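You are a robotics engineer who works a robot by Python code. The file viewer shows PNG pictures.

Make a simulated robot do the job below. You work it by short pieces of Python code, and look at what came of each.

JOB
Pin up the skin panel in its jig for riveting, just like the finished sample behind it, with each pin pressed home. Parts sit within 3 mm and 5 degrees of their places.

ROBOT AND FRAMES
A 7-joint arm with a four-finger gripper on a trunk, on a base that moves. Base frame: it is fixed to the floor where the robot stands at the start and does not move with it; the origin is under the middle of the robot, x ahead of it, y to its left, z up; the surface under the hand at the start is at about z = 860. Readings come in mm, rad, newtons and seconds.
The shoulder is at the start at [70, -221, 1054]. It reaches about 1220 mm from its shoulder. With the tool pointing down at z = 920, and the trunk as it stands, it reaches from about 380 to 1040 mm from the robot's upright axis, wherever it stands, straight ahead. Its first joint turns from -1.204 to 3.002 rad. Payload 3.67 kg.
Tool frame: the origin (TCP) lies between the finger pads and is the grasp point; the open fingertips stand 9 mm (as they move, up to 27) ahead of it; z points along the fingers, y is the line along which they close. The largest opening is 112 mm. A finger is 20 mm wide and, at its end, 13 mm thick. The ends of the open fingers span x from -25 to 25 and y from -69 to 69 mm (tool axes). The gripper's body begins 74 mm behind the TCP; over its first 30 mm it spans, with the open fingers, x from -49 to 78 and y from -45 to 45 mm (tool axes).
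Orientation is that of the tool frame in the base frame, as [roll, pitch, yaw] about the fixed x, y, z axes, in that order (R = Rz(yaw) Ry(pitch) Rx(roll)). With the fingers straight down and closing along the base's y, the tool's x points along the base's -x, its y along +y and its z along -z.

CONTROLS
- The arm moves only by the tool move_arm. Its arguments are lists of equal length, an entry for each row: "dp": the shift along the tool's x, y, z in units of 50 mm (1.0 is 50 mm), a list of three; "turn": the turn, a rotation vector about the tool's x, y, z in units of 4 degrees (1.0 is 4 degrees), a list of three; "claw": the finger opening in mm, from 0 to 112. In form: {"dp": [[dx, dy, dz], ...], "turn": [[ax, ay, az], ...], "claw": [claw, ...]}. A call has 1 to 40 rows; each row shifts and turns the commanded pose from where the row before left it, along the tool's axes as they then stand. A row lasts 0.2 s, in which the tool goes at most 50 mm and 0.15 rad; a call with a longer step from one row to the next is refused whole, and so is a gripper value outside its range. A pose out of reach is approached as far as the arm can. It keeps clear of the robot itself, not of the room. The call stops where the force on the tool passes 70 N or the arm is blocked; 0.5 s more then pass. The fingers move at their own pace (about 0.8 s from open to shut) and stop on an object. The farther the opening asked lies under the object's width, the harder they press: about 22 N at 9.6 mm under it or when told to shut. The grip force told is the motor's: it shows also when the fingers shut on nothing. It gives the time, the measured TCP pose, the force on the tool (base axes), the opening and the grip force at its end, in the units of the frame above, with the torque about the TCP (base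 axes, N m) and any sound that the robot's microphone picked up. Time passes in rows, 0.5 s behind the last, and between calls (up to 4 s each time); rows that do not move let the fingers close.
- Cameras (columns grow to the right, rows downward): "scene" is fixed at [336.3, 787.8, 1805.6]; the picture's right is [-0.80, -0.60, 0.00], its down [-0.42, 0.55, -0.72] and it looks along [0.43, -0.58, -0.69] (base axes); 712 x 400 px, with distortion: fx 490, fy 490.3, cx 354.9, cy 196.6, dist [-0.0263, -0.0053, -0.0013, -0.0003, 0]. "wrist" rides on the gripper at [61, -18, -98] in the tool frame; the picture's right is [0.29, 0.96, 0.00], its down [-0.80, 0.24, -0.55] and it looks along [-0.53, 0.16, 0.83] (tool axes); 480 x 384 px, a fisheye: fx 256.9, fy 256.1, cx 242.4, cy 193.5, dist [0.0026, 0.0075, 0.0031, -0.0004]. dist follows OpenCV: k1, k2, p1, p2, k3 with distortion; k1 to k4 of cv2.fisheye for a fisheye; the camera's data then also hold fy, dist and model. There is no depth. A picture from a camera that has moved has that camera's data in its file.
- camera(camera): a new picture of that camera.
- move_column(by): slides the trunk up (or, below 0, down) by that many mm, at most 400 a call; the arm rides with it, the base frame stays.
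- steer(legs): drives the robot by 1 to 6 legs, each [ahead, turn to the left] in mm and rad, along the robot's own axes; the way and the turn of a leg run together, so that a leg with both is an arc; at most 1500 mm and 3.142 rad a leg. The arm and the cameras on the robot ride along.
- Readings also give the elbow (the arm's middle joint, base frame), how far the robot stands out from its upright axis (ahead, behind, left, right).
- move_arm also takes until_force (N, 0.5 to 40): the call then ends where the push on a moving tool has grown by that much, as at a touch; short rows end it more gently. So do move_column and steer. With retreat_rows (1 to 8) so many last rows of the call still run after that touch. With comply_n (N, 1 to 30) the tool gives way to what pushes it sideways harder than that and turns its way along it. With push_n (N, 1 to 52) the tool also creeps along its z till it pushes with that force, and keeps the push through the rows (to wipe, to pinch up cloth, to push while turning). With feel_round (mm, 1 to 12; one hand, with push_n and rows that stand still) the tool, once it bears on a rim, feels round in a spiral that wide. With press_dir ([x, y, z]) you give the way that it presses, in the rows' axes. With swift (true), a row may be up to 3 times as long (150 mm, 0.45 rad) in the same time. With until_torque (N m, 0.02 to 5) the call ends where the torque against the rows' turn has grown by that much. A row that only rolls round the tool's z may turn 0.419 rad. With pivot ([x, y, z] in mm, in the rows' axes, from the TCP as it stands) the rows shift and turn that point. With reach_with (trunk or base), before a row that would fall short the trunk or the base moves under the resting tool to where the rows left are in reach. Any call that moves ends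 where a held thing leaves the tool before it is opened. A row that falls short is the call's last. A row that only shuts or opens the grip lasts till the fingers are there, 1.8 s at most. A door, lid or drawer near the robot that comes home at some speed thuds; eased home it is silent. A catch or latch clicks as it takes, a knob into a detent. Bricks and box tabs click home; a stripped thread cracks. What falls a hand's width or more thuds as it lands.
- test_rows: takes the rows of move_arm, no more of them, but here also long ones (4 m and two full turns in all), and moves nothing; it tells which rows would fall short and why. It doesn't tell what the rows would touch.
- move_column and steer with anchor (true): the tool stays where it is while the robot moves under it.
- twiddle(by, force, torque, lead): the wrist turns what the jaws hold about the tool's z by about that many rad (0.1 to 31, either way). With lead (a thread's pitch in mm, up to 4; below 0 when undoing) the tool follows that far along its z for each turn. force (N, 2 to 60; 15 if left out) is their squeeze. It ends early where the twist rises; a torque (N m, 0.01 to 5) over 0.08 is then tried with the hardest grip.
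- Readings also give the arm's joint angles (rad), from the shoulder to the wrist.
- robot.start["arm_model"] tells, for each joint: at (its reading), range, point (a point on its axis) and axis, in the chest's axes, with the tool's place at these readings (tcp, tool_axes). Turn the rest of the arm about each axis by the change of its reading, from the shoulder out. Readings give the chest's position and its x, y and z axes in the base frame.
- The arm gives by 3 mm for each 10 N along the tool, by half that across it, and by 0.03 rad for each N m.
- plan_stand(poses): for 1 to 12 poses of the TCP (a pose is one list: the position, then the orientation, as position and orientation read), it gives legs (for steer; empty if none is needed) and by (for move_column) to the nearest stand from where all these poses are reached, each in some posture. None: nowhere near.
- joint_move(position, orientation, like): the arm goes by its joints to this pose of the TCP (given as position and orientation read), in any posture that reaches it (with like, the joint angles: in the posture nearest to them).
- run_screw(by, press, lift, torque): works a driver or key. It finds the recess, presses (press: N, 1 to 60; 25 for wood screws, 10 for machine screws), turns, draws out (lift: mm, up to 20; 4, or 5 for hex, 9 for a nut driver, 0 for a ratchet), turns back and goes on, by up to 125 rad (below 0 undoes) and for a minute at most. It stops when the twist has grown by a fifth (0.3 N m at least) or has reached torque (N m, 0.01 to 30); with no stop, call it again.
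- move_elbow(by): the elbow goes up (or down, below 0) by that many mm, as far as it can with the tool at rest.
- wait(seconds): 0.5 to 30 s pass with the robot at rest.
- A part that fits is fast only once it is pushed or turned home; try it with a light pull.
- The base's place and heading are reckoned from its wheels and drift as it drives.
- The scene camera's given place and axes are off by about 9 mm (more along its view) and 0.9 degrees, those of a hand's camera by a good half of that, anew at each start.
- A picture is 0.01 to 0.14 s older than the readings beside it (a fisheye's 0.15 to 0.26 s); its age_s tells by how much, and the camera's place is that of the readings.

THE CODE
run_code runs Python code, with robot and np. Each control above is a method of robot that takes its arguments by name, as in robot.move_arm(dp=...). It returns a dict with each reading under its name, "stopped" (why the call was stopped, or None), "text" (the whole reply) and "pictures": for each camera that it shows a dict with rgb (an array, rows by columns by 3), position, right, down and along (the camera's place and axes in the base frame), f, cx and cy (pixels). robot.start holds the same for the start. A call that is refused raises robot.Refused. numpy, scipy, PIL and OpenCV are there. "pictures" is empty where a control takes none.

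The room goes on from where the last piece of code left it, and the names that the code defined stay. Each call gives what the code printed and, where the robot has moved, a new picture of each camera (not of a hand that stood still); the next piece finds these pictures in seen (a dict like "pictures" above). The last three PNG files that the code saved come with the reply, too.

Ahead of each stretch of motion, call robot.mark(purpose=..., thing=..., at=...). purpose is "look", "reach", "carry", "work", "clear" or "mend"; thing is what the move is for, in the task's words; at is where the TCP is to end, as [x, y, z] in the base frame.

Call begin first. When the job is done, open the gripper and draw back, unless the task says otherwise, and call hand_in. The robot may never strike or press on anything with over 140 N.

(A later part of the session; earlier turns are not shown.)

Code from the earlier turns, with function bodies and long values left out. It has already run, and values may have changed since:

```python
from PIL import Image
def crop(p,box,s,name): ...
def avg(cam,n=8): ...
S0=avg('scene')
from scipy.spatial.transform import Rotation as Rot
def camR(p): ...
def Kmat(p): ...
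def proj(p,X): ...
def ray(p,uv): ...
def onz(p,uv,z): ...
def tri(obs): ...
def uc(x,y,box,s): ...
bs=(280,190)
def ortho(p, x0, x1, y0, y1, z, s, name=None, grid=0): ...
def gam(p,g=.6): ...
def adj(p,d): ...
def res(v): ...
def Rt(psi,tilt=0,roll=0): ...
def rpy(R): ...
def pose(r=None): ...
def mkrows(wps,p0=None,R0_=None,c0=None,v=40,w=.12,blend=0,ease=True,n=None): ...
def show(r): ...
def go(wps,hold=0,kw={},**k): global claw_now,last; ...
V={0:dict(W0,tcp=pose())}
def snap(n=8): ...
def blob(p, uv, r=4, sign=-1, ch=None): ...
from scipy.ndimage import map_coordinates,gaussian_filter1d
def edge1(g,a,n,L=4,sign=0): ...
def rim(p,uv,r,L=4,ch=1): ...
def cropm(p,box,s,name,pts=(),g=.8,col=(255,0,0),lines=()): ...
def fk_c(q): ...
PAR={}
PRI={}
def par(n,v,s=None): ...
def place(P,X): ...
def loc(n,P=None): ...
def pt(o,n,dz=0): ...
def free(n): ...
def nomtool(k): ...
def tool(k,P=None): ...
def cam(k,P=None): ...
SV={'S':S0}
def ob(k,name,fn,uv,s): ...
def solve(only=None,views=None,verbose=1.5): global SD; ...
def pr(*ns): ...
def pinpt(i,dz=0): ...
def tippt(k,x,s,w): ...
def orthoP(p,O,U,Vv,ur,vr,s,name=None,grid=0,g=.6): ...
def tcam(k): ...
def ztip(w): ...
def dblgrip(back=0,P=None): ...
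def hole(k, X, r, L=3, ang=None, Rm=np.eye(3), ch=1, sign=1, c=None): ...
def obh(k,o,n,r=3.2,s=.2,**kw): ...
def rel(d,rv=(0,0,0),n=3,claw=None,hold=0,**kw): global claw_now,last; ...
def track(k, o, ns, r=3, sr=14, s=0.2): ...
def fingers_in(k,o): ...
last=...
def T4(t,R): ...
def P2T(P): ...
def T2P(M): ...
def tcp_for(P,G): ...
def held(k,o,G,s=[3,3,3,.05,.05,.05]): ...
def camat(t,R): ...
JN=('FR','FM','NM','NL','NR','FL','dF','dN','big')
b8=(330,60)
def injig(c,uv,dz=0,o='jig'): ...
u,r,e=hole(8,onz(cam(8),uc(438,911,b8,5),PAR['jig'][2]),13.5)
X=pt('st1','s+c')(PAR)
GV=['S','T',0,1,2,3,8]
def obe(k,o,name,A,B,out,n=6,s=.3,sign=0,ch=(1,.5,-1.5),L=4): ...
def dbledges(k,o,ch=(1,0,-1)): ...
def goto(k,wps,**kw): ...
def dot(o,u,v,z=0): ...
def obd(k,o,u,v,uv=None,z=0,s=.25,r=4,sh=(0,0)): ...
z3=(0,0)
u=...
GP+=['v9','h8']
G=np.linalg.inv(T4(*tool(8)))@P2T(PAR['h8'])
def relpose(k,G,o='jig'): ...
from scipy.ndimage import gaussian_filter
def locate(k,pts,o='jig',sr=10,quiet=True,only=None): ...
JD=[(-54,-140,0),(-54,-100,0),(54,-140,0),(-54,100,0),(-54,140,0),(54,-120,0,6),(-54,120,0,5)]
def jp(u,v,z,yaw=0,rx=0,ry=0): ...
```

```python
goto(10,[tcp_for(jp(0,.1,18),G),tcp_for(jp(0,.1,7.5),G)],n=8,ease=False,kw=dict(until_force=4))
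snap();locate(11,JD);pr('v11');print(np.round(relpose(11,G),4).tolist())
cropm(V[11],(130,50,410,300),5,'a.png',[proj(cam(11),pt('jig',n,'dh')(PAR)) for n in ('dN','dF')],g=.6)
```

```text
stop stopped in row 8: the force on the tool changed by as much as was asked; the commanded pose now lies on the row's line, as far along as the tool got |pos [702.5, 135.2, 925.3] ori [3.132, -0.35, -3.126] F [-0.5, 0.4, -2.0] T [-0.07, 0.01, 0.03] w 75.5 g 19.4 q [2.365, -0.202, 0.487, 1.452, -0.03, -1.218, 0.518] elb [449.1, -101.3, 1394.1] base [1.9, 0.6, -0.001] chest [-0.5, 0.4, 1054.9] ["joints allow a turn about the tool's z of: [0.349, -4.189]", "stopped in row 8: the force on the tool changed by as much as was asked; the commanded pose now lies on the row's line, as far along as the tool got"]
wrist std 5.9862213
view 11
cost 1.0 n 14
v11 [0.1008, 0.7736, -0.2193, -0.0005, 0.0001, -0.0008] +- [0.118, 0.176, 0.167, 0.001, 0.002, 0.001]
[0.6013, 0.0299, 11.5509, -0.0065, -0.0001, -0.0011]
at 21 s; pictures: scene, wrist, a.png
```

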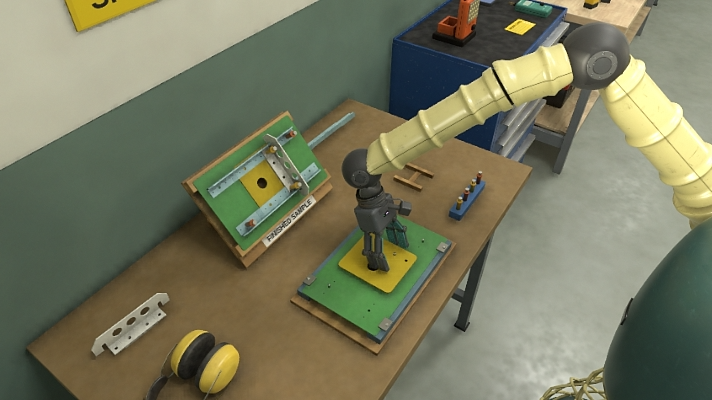

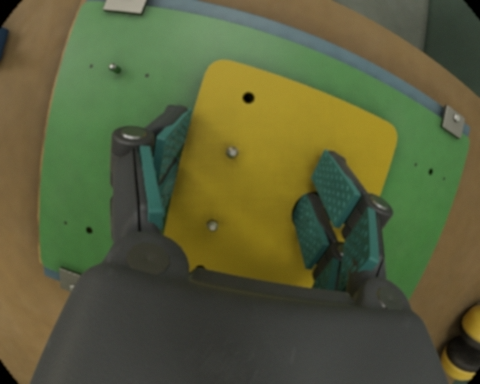

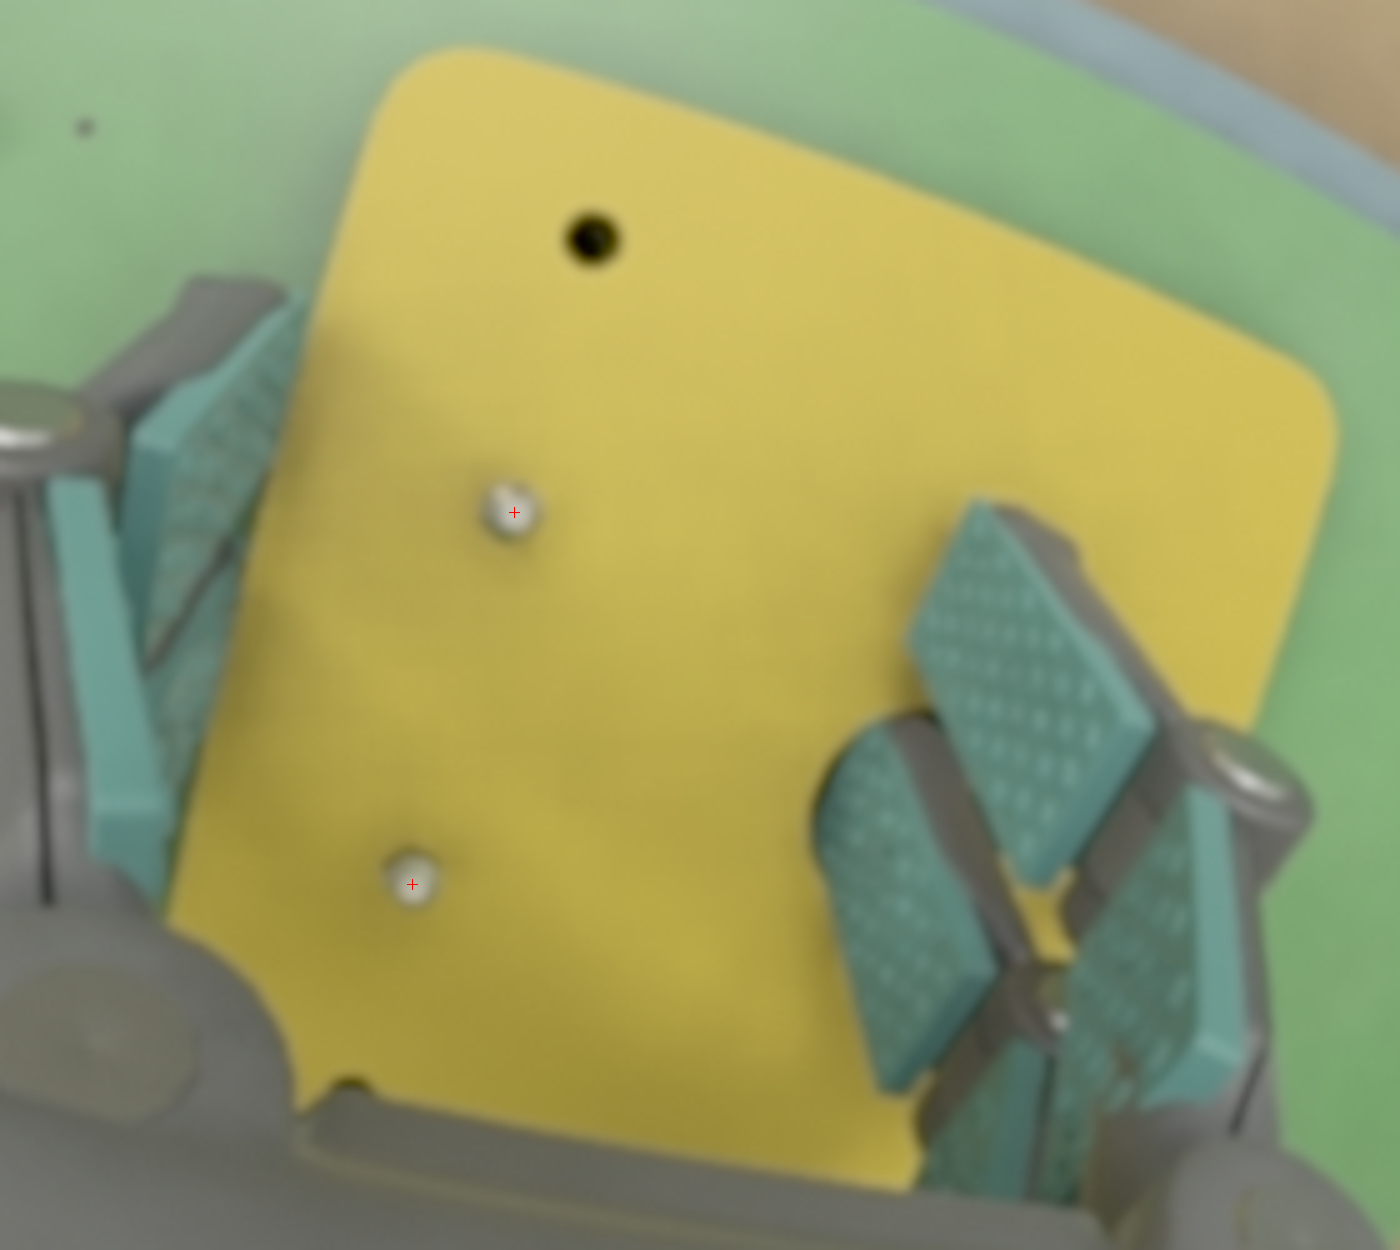

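```python
for x in (940,990,1030,1060):
    print(x,robot.test_rows(**mkrows([([720,120,1000],None),([x,-260,1000],Rt(90)),([x,-260,890],Rt(90))],v=100,w=.3,ease=False))['text'])
for q4 in(.035,.5,2.0,2.3,2.51):
    q=list(last['joint angles']);q[3]=q4;_,_,p=fk_c(q);print(q4,np.linalg.norm(p[5]-p[1]))
P=PAR['st1'];Rz=Rot.from_euler('z',P[3]).as_matrix()
ims=[orthoP(cam(k),P[:3],-Rz[:,1],-Rz[:,0],(-160,160),(-20,32),5,grid=10,g=1) for k in (1,2,5,7,'S')]
Image.fromarray(np.vstack(ims)).save('a.png')
for k in (1,2,5,7,8,'S'):print(k,(cam(k)['position']-P[:3])@Rz)
cropm(V[8],(0,165,95,260),10,'b.png',g=1.3)
cropm(V[5],(55,170,115,265),10,'c.png',g=1.0)
```

```text
940 every row is in reach
990 every row is in reach
1030 every row is in reach
1060 every row is in reach
0.035 1001.1084131674074
0.5 987.0043172023163
2.0 602.6547772666225
2.3 476.5071303966417
2.51 381.8511127354746
1 [-108.13   74.27  299.39]
2 [-85.42  60.52 175.77]
5 [-87.57  54.77 153.15]
7 [-88.79  55.23 193.85]
8 [-179.86  219.02  231.21]
S [-539.51 1097.23  943.33]
at 21 s; pictures: scene, wrist, a.png, b.png, c.png
```

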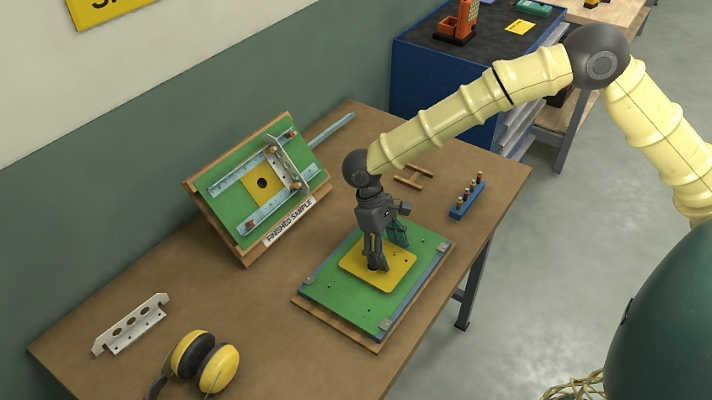

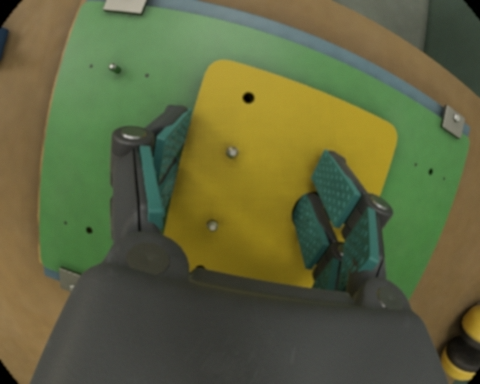

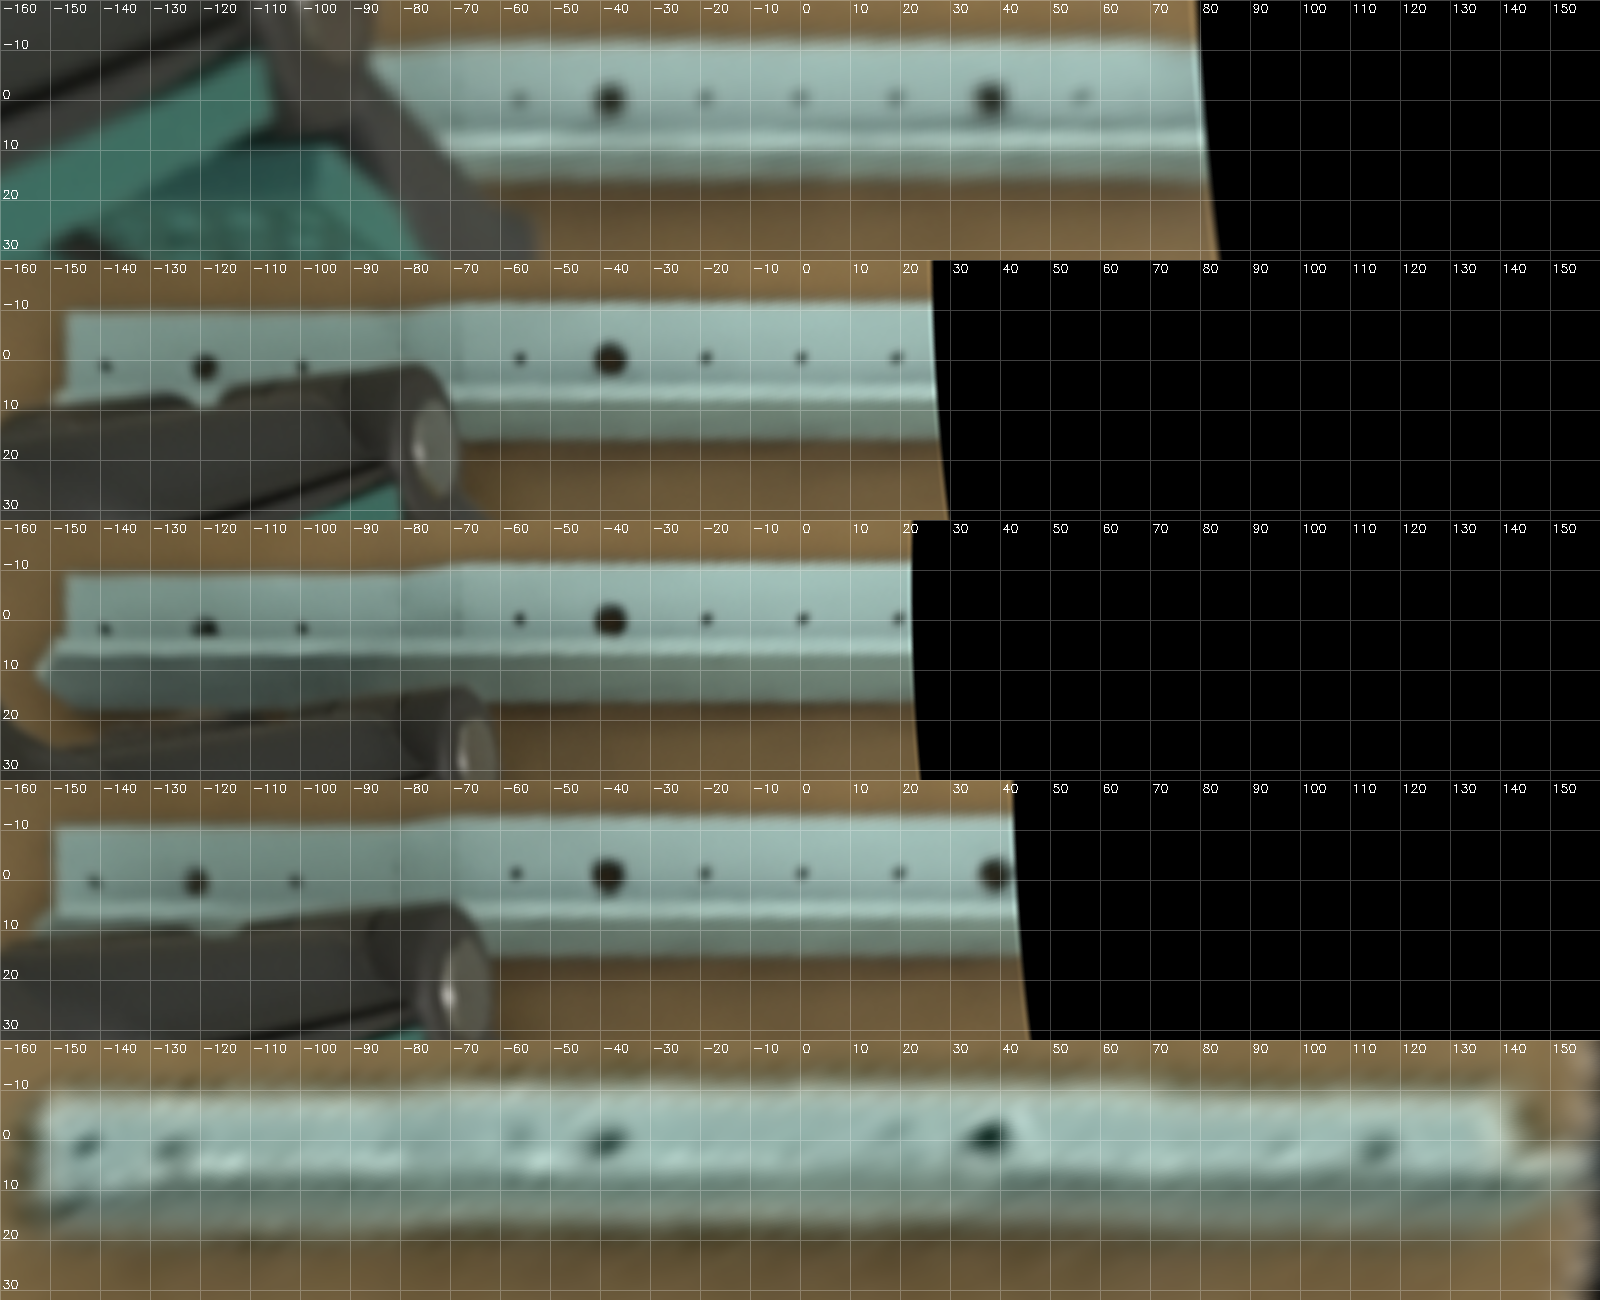

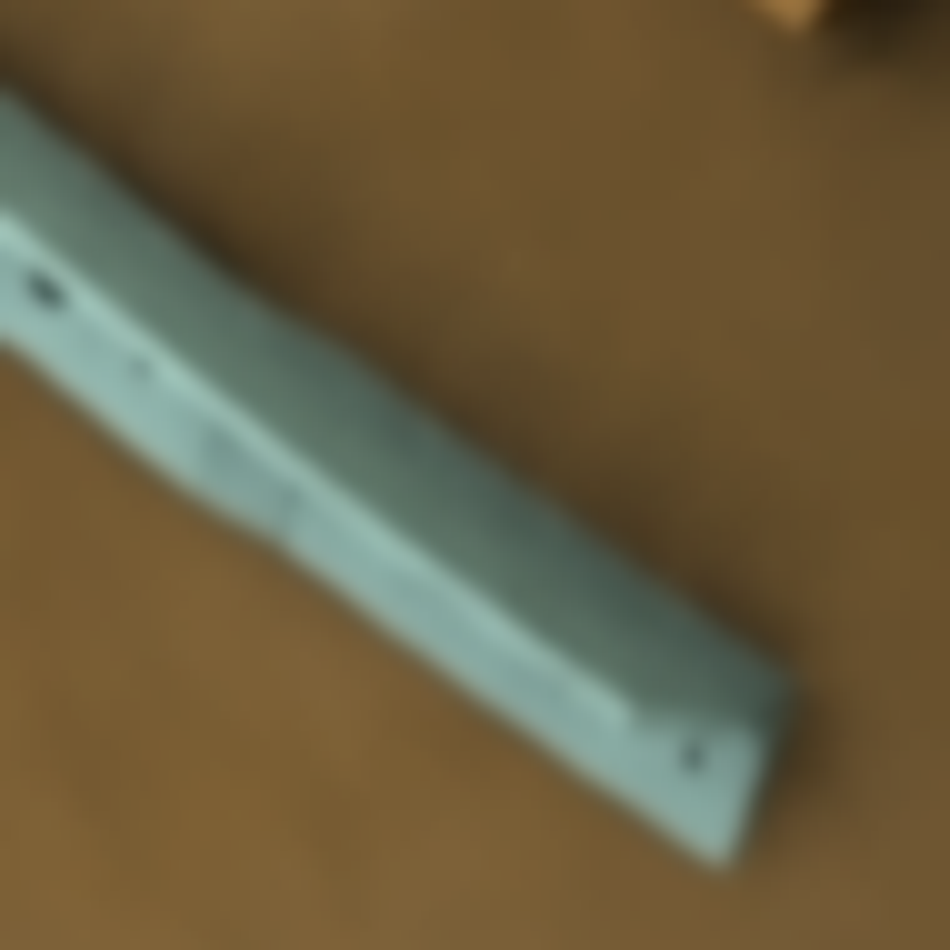

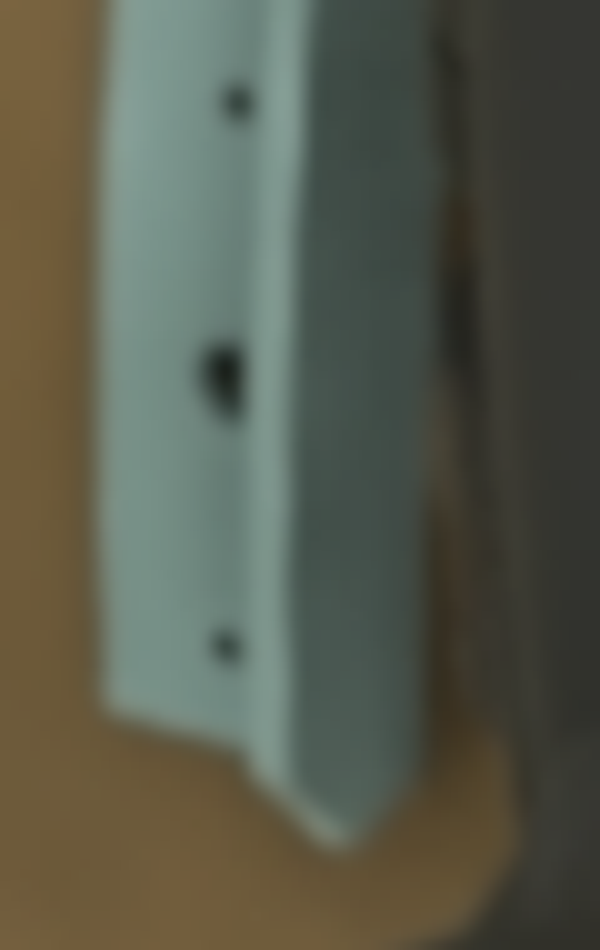

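```python
t,R=pose();robot.mark(purpose='clear',thing='yellow doubler plate',at=(t-R[:,2]*55).tolist())
last=robot.move_arm(dp=[[0,0,0]]*4+[[0,0,-a/50] for a in (4,8,13,18,12)],turn=[[0,0,0]]*9,claw=[80.5]*9);claw_now=80.5;show(last)
snap()
par('dj',PAR['jig']+[0,0,3,0],[3,3,5,.05])
cropm(V[12],(0,0,480,384),3,'a.png',[proj(cam(12),pt('dj',n)(PAR)) for n in ('NM','FM','big')]+[proj(cam(12),dot('jig',*p[:3])(PAR)) for p in JD])
```

```text
stop None |pos [720.1, 135.9, 977.0] ori [3.132, -0.35, -3.126] F [0.7, 0.6, 0.8] T [0.01, 0.02, -0.01] w 80.0 g 0.1 q [2.389, -0.194, 0.489, 1.374, -0.023, -1.321, 0.515] elb [440.7, -106.2, 1404.4] base [1.9, 0.6, -0.001] chest [-0.5, 0.3, 1054.9] ["joints allow a turn about the tool's z of: [0.349, -4.189]"]
wrist std 4.0126143
view 12
at 24 s; pictures: scene, wrist, a.png
```

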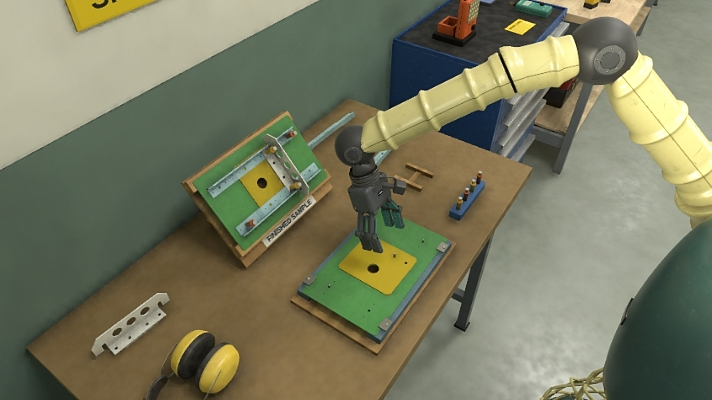

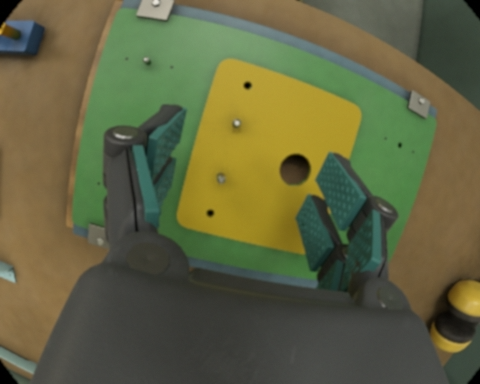

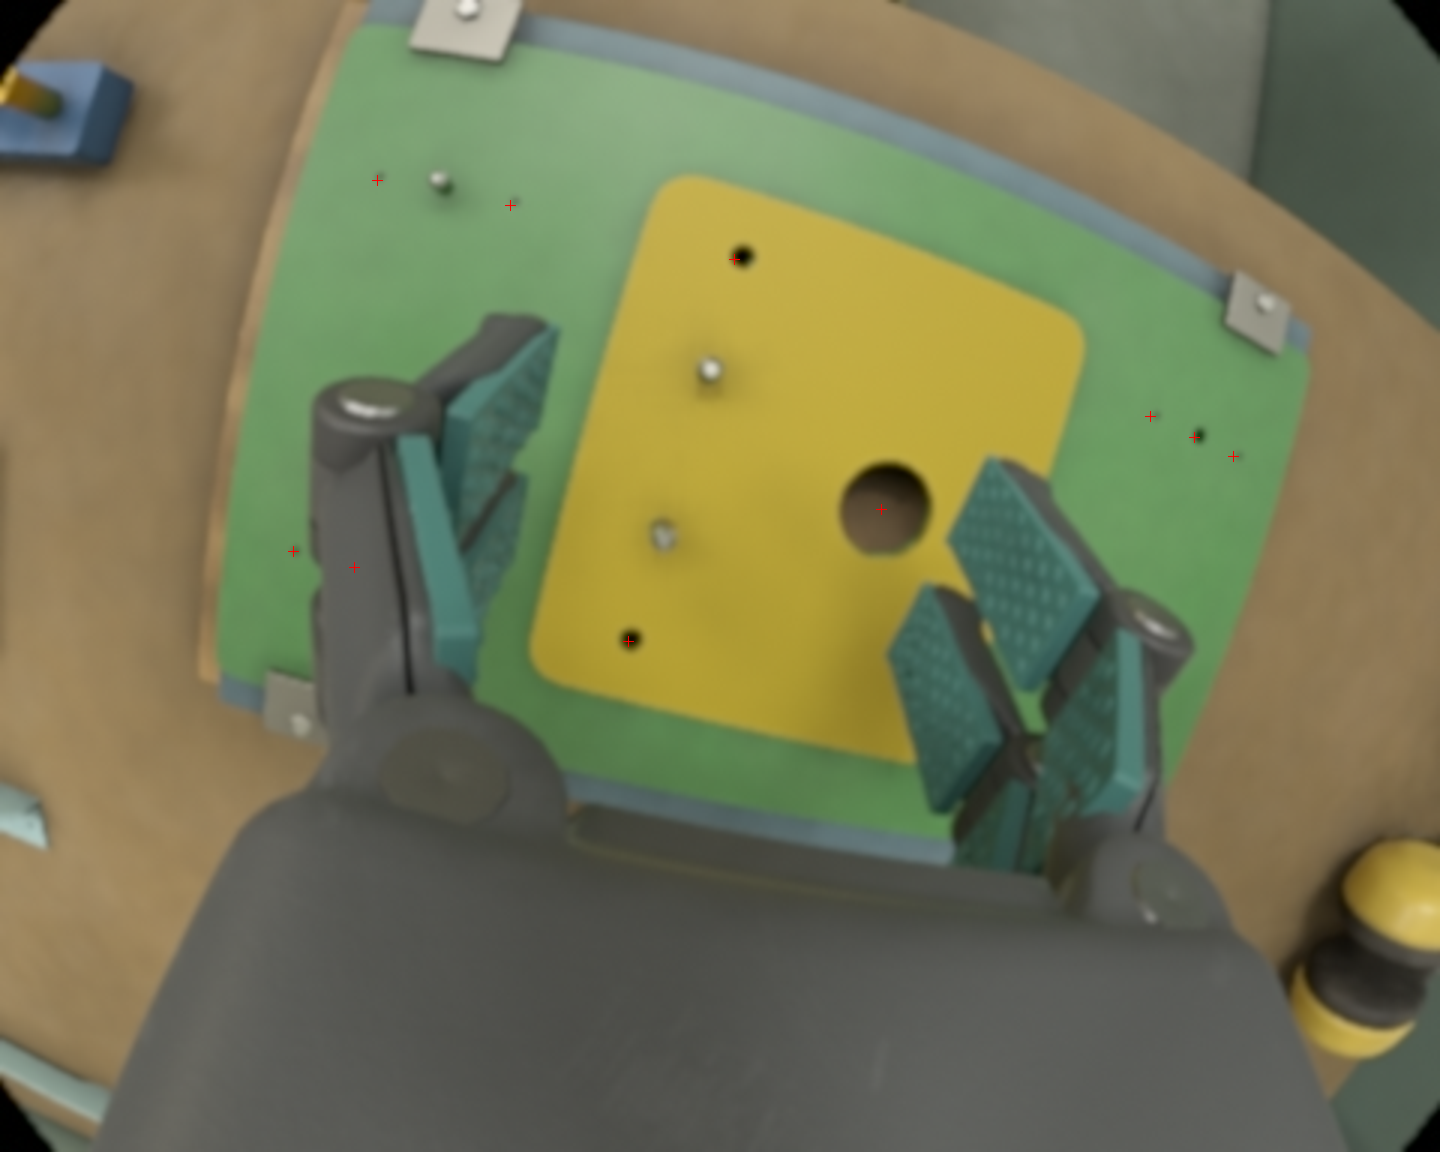

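```python
locate(12,[p for p in JD if p[:2]!=(54,-120)])
par('dj',np.r_[PAR['jig']+[0,0,3,0],0,0],[3,3,5,.05,.1,.1])
for n in('NM','FM'):obh(12,'dj',n)
obh(12,'dj','big',13.6,.4)
ch=(1,-.5,-.5);dbledges(12,'dj',ch);obe(12,'dj','e4',[72,-50,0],[72,50,0],[1,0,0],sign=-1,ch=ch);obe(12,'dj','e5',[-30,-65,0],[55,-65,0],[0,-1,0],sign=-1,ch=ch)
solve(['dj','v12'],[12]);pr('dj','v12')
def inj(o): return np.round(T2P(np.linalg.inv(P2T(PAR['jig']))@P2T(PAR[o])),4).tolist()
print(inj('dj'))
def sgrip(o,up=0,v=-60):
    P=PAR[o];return place(P,[-12.5,v,2.5+30.5+up]),Rt(90+np.degrees(P[3]))
if inj('dj')[2]<4.5:
    robot.mark(purpose='reach',thing='first stringer',at=sgrip('st1')[0].tolist())
    t,R=sgrip('st1',30)
    goto(12,[(t+[-20,35,35],Rt(88),34),(t,R,30)],v=45,blend=1)
    snap()
    cropm(V[13],(0,0,480,384),3,'a.png',[proj(cam(13),pt('st1',n)(PAR)) for n in ('s-c','s-b','s+b','s+c')])
```

```text
cost 3.4 n 12
12 dj NM [247.12  84.99] d [0.85 0.02] r 2.62 rms 0.09
12 dj FM [209.89 212.67] d [-0.72 -0.4 ] r 2.58 rms 0.07
12 dj big [294.91 169.5 ] d [-0.36  0.61] r 13.31 rms 0.21
12 dj e1 [ 0.58  0.28 -0.03 -0.14 -0.47 -0.67]
12 dj e2 [-0.87 -0.7  -0.6 ]
12 dj e3 [1.11 0.91 0.75]
12 dj e4 [0.03 0.26 0.51 0.73 0.92 1.18]
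12 dj e5 [-0.39 -0.09  0.19  0.55  0.85  1.07]
cost 4.5 n 42
dj [710.1377, 163.429, 894.0702, 0.0026, 0.0059, -0.0013] +- [0.216, 0.186, 0.337, 0.002, 0.007, 0.009]
v12 [0.8812, -1.1174, -1.2335, 0.0007, -0.0007, 0.0003] +- [0.206, 0.268, 0.251, 0.002, 0.002, 0.001]
[0.2642, -0.0657, 3.4745, -0.0125, 0.0059, -0.0013]
stop None |pos [948.9, -319.8, 924.9] ori [-3.139, -0.006, -1.488] F [-0.3, 0.6, -0.3] T [-0.01, 0.01, -0.01] w 29.7 g 0.1 q [2.122, 0.424, 0.56, 1.112, -0.745, -1.229, -1.382] elb [498.0, -418.9, 1281.3] base [1.9, 0.6, -0.001] chest [0.7, -0.0, 1056.3] ["joints allow a turn about the tool's z of: [5.061, -1.745]"]
wrist std 3.5575764
view 13
at 28 s; pictures: scene, wrist, a.png
```

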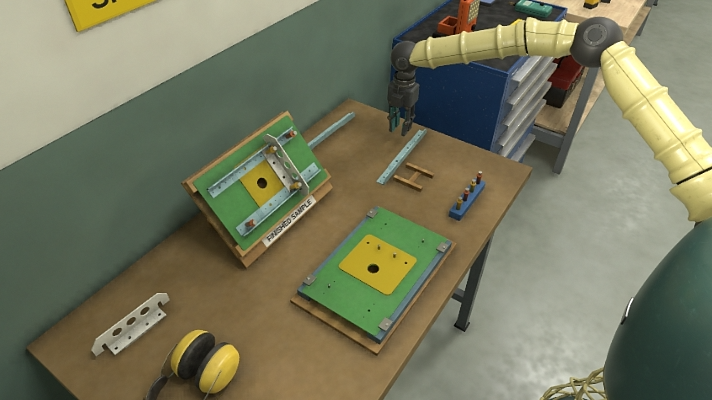

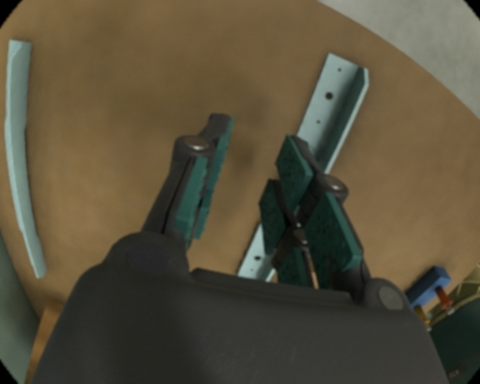

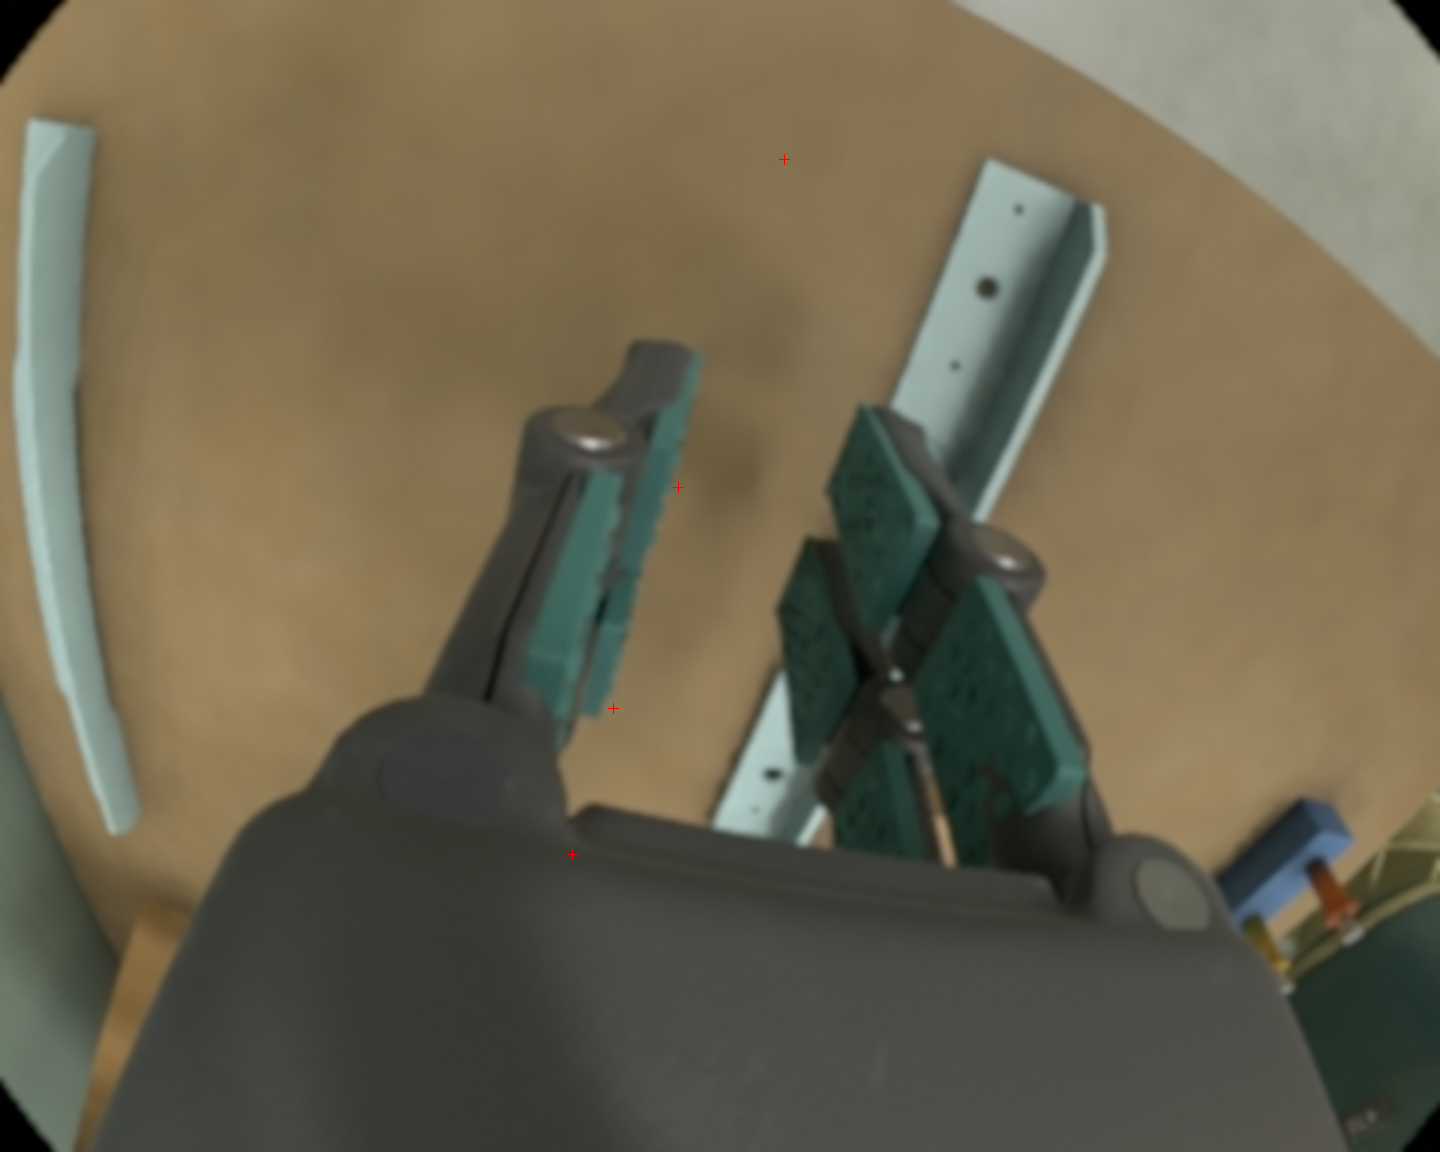

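```python
SV['S13']=avg('scene',6)
d=np.abs(SV['S13']['f32']/SV['S13']['f32'][250:,:400].mean()*S0['f32'][250:,:400].mean()-S0['f32']).max(2);Image.fromarray(np.clip(d*4,0,255).astype(np.uint8)).resize((1424,800)).save('b.png')
p=avg('wrist',4);print(blob(p,uc(987,287,z3,3),6),blob(V[13],uc(987,287,z3,3),6))
a=onz(cam(13),uc(987,287,z3,3),PAR['st1'][2]-3);b=onz(cam(13),uc(772,774,z3,3),PAR['st1'][2]);print(a,b,np.linalg.norm(a-b),PAR['st1'])
d=(b-a)/np.linalg.norm(b-a);par('sA',[*(a+d*120)[:2],PAR['st1'][2],np.arctan2(-d[0],d[1])],[10,10,.7,.1])
obd(13,'sA',0,-140,z=-3);obd(13,'sA',0,-100,z=-3);obh(13,'sA','s-c',2.5);obd(13,'sA',0,38,uc(772,774,z3,3),r=5,s=.4);obd(13,'sA',0,56,uc(755,809,z3,3),r=3,s=.4)
solve(['sA','v13'],[13]);pr('sA','v13')
ortho(cam('S13'),740,1010,-430,-70,860,4,'a.png',10);
```

```text
scene std 0.68118066
wrist std 1.7137594
[328.55  95.43] [328.54  95.43]
[ 909.96 -374.15  857.81] [ 896.15 -215.53  860.81] 159.2543718164436 [ 954.61 -261.89  860.81    0.08]
13 sA 0 -140 [339.1   69.35] d [0.03 0.06]
13 sA 0 -100 [317.88 121.41] d [-0.3   0.67]
13 sA s-c [328.59  95.54] d [-0.1   0.24] r 2.53 rms 0.02
13 sA 0 38 [256.95 257.67] d [-0.46  0.84]
13 sA 0 56 [251.33 269.45] d [-0.31  1.06]
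cost 1.4 n 10
sA [899.9413, -254.4435, 861.3851, 0.087] +- [0.756, 0.722, 0.537, 0.003]
v13 [-0.0019, -0.0009, -0.5723, 0.0002, 0.0001, -0.0] +- [0.698, 0.698, 0.537, 0.002, 0.002, 0.002]
at 28 s; pictures: b.png, a.png
```

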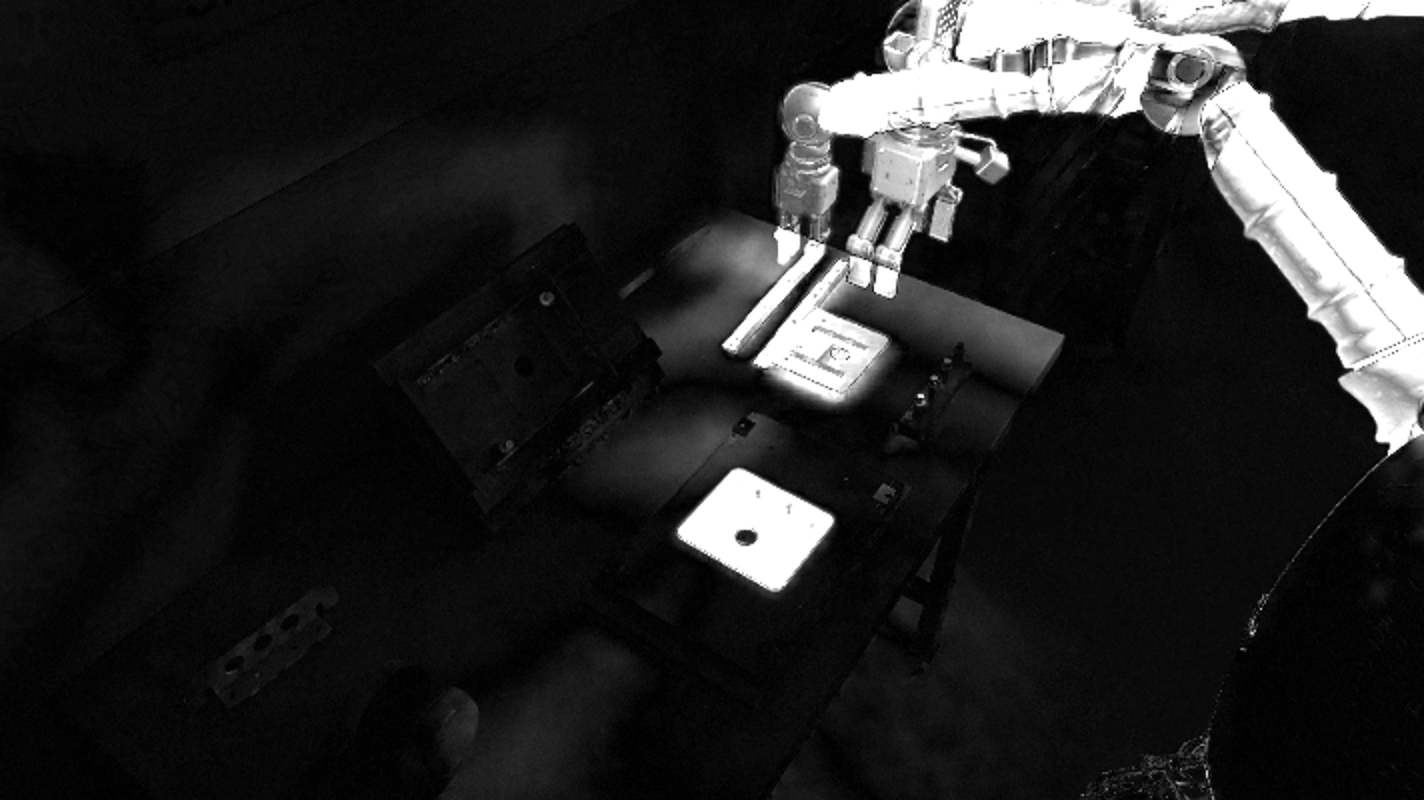

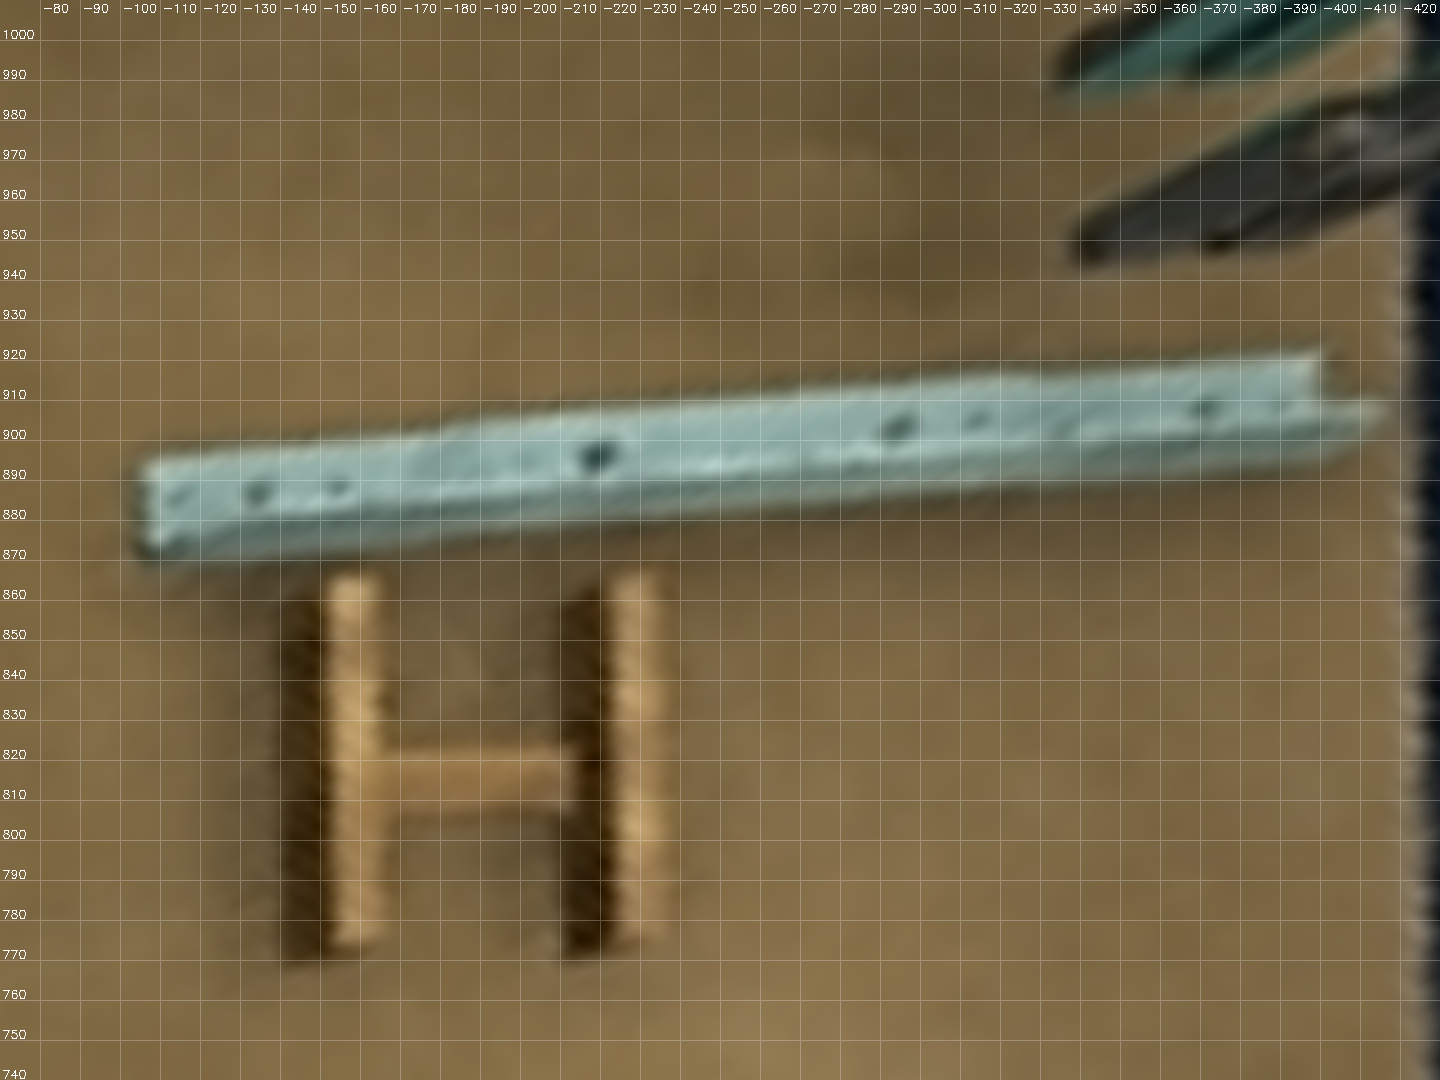

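```python
def prof(k,o,v,z,ur=(-25,20),ch=1):
    us=np.arange(*ur,.1);c=cam(k);g=0
    for vv in np.linspace(v-3,v+3,7):
        U=proj(c,place(PAR[o],np.c_[us,0*us+vv,0*us+z]));g=g+map_coordinates(c['f32'][...,ch],[U[:,1],U[:,0]],order=3)/7
    d=gaussian_filter1d(g,3,order=1)*10
    from scipy.signal import find_peaks
    i=find_peaks(np.abs(d),height=5)[0];print(k,v,'cam',(c['position']-PAR[o][:3])@P2T(PAR[o])[:3,:3],[(round(float(us[j]),1),int(d[j])) for j in i])
prof(13,'sA',-110,13);prof(5,'st1',10,13);prof(2,'st1',10,13);prof(1,'st1',10,13);prof(13,'sA',-110,-3)
robot.mark(purpose='reach',thing='first stringer',at=sgrip('sA')[0].tolist())
t,R=sgrip('sA',0.5)
goto(13,[(t+[0,0,24],R,30),(t,R,26)],v=16,blend=.7)
snap()
SD_=[(0,-140,-3),(0,-100,-3),(0,-120,-3,7)]
cropm(V[14],(100,0,400,300),4,'a.png',[proj(cam(14),dot('sA',*p[:3])(PAR)) for p in SD_])
```

```text
13 -110 cam [  63.27 -132.77  169.52] [(-16.8, 43), (-13.5, -50), (0.3, 19), (15.9, -49), (17.9, 5)]
5 10 cam [-87.57  54.77 153.15] [(-22.3, 28), (-13.6, 33), (-10.6, -14), (3.1, -44)]
2 10 cam [-85.42  60.52 175.77] [(-23.7, -5), (-20.9, 24), (-13.7, 30), (-10.7, -15), (-7.9, 5), (4.4, -40)]
1 10 cam [-108.13   74.27  299.39] [(-19.6, 15), (-14.3, 23), (-10.7, -14), (6.6, -25)]
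13 -110 cam [  63.27 -132.77  169.52] [(-24.5, 32), (-21.3, -45), (-6.0, 17), (11.0, -46), (13.2, 5)]
stop None |pos [892.3, -315.3, 895.7] ori [3.141, -0.001, -1.482] F [-0.2, -0.8, -0.2] T [0.02, -0.01, -0.02] w 25.3 g 0.1 q [2.203, 0.478, 0.504, 1.342, -0.777, -1.114, -1.302] elb [471.5, -444.0, 1303.5] base [1.9, 0.6, -0.001] chest [0.6, -0.1, 1056.3] ["joints allow a turn about the tool's z of: [5.236, -1.745]"]
wrist std 2.104431
view 14
at 31 s; pictures: scene, wrist, a.png
```

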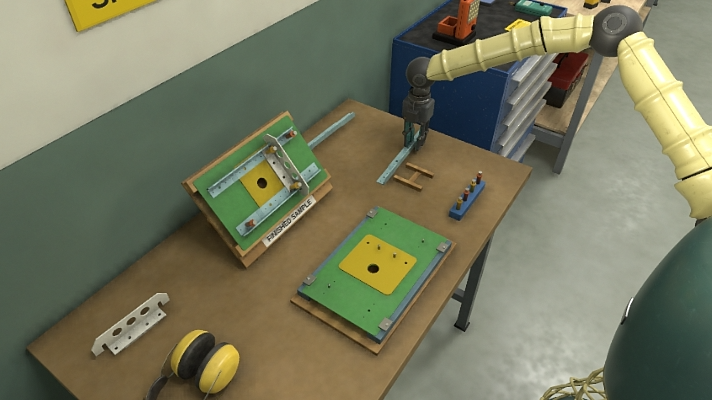

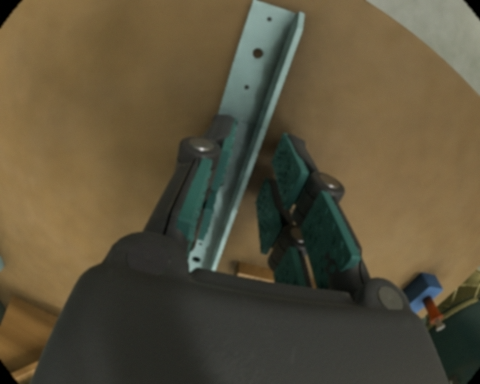

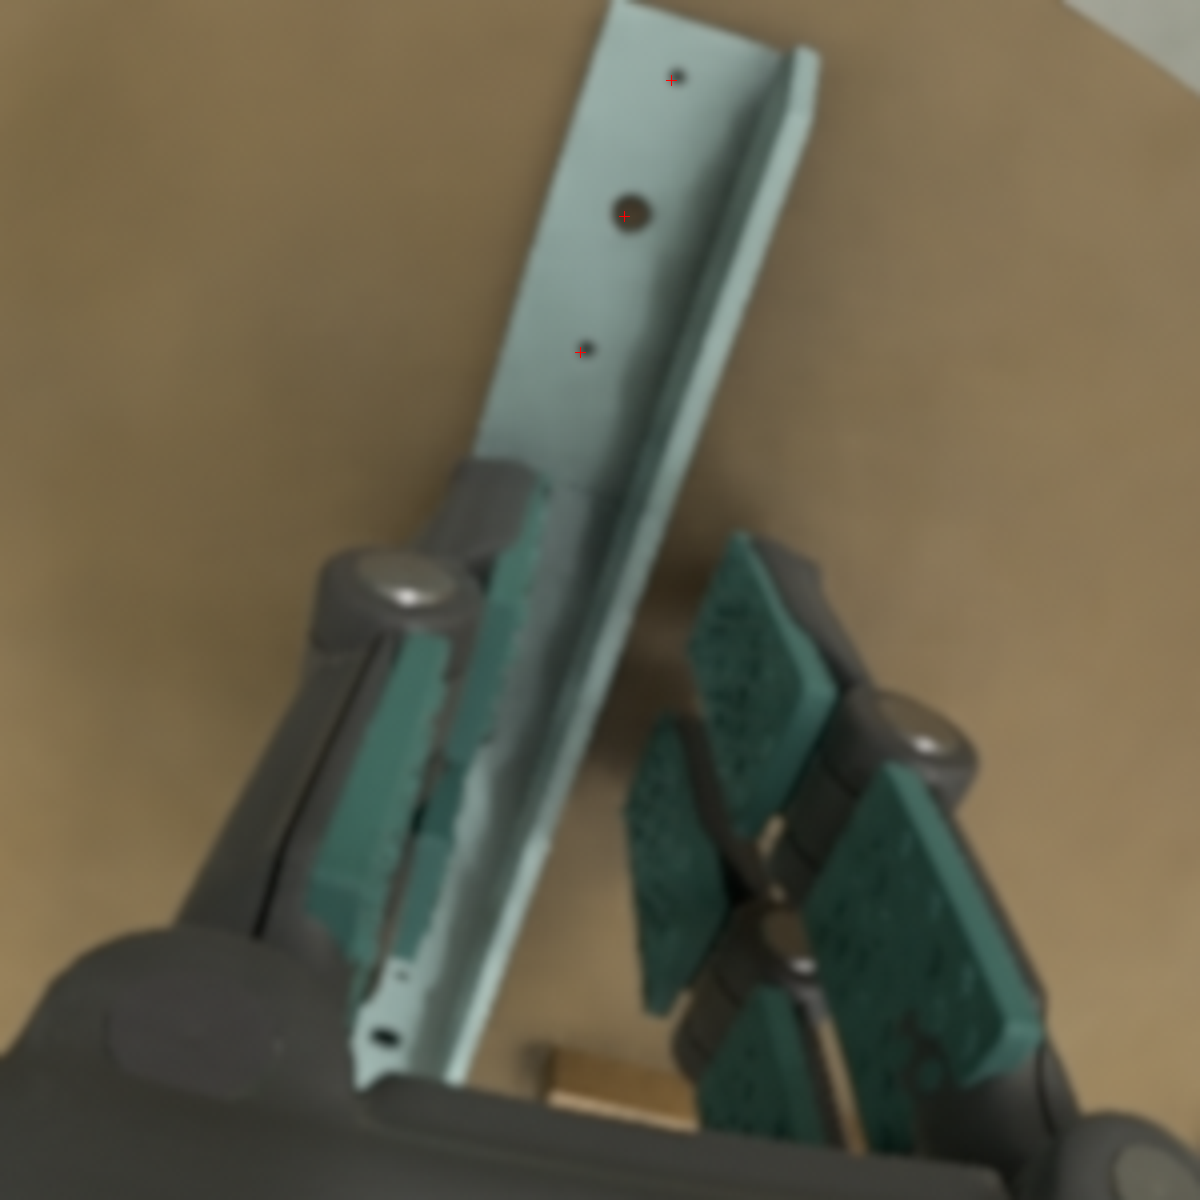

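```python
def obstr(k,o,sh=(0,0),far=True):
    obd(k,o,0,-140,z=-3,sh=sh,r=5);obd(k,o,0,-100,z=-3,sh=sh,r=5)
    X=onz(cam(k),proj(cam(k),pt(o,'s-c')(PAR))+sh,pt(o,'s-c')(PAR)[2]);u,r,e=hole(k,X,2.6);print('hole',u,r,e);ob(k,o+'s-c',pt(o,'s-c'),u,.3)
obstr(14,'sA',(1.5,-.7));obd(14,'sA',0,38,uc(386,1037,(100,0),4),r=5,s=.4)
solve(['sA','v13','v14'],[13,14]);pr('sA','v14');prof(14,'sA',-110,16);prof(14,'sA',10,16,(-20,-5))
def sgrip(o,up=0,v=-60):
    P=PAR[o];return place(P,[-13.6,v,2.5+30.5+up]),Rt(90+np.degrees(P[3]))
t,R=tool(14);t2,R2=sgrip('sA',.5);print(R.T@(t2-t))
goto(14,[(t2,R2,0)],n=3,hold=2)
snap()
cropm(V[15],(100,0,400,300),4,'a.png',[proj(cam(15),dot('sA',*p[:3])(PAR)) for p in SD_])
```

```text
14 sA 0 -140 [268.89  18.7 ] d [ 1.64 -0.86]
14 sA 0 -100 [246.19  86.76] d [ 1.64 -0.87]
hole [257.38  52.87] 2.638407174715959 0.04802755479663128
14 sA 0 38 [196.32 259.08] d [ 1.95 -0.56]
cost 2.9 n 18
sA [899.3796, -254.8805, 861.3001, 0.089] +- [0.534, 0.506, 0.446, 0.002]
v14 [0.379, 0.372, 0.1609, 0.0001, -0.0005, 0.0009] +- [0.51, 0.505, 0.482, 0.002, 0.002, 0.002]
14 -110 cam [   7.58 -121.83  140.41] [(-15.1, 59), (-12.1, -59), (-9.4, -16), (-4.3, 20), (10.6, -47)]
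14 10 cam [   7.58 -121.83  140.41] [(-15.2, 44), (-11.9, -41), (-5.6, 7)]
[0.68 0.65 1.14]
stop None |pos [890.5, -315.2, 895.9] ori [3.141, -0.001, -1.482] F [-0.3, 0.7, 1.1] T [-0.04, 0.02, 0.05] w 2.9 g 18.8 q [2.203, 0.482, 0.504, 1.346, -0.777, -1.114, -1.304] elb [466.4, -449.5, 1305.4] base [1.9, 0.6, -0.001] chest [0.5, -0.1, 1056.3] ['mean force: [-0.41, 0.43, 0.46]', "joints allow a turn about the tool's z of: [5.236, -1.745]"]
wrist std 4.166816
view 15
at 33 s; pictures: scene, wrist, a.png
```

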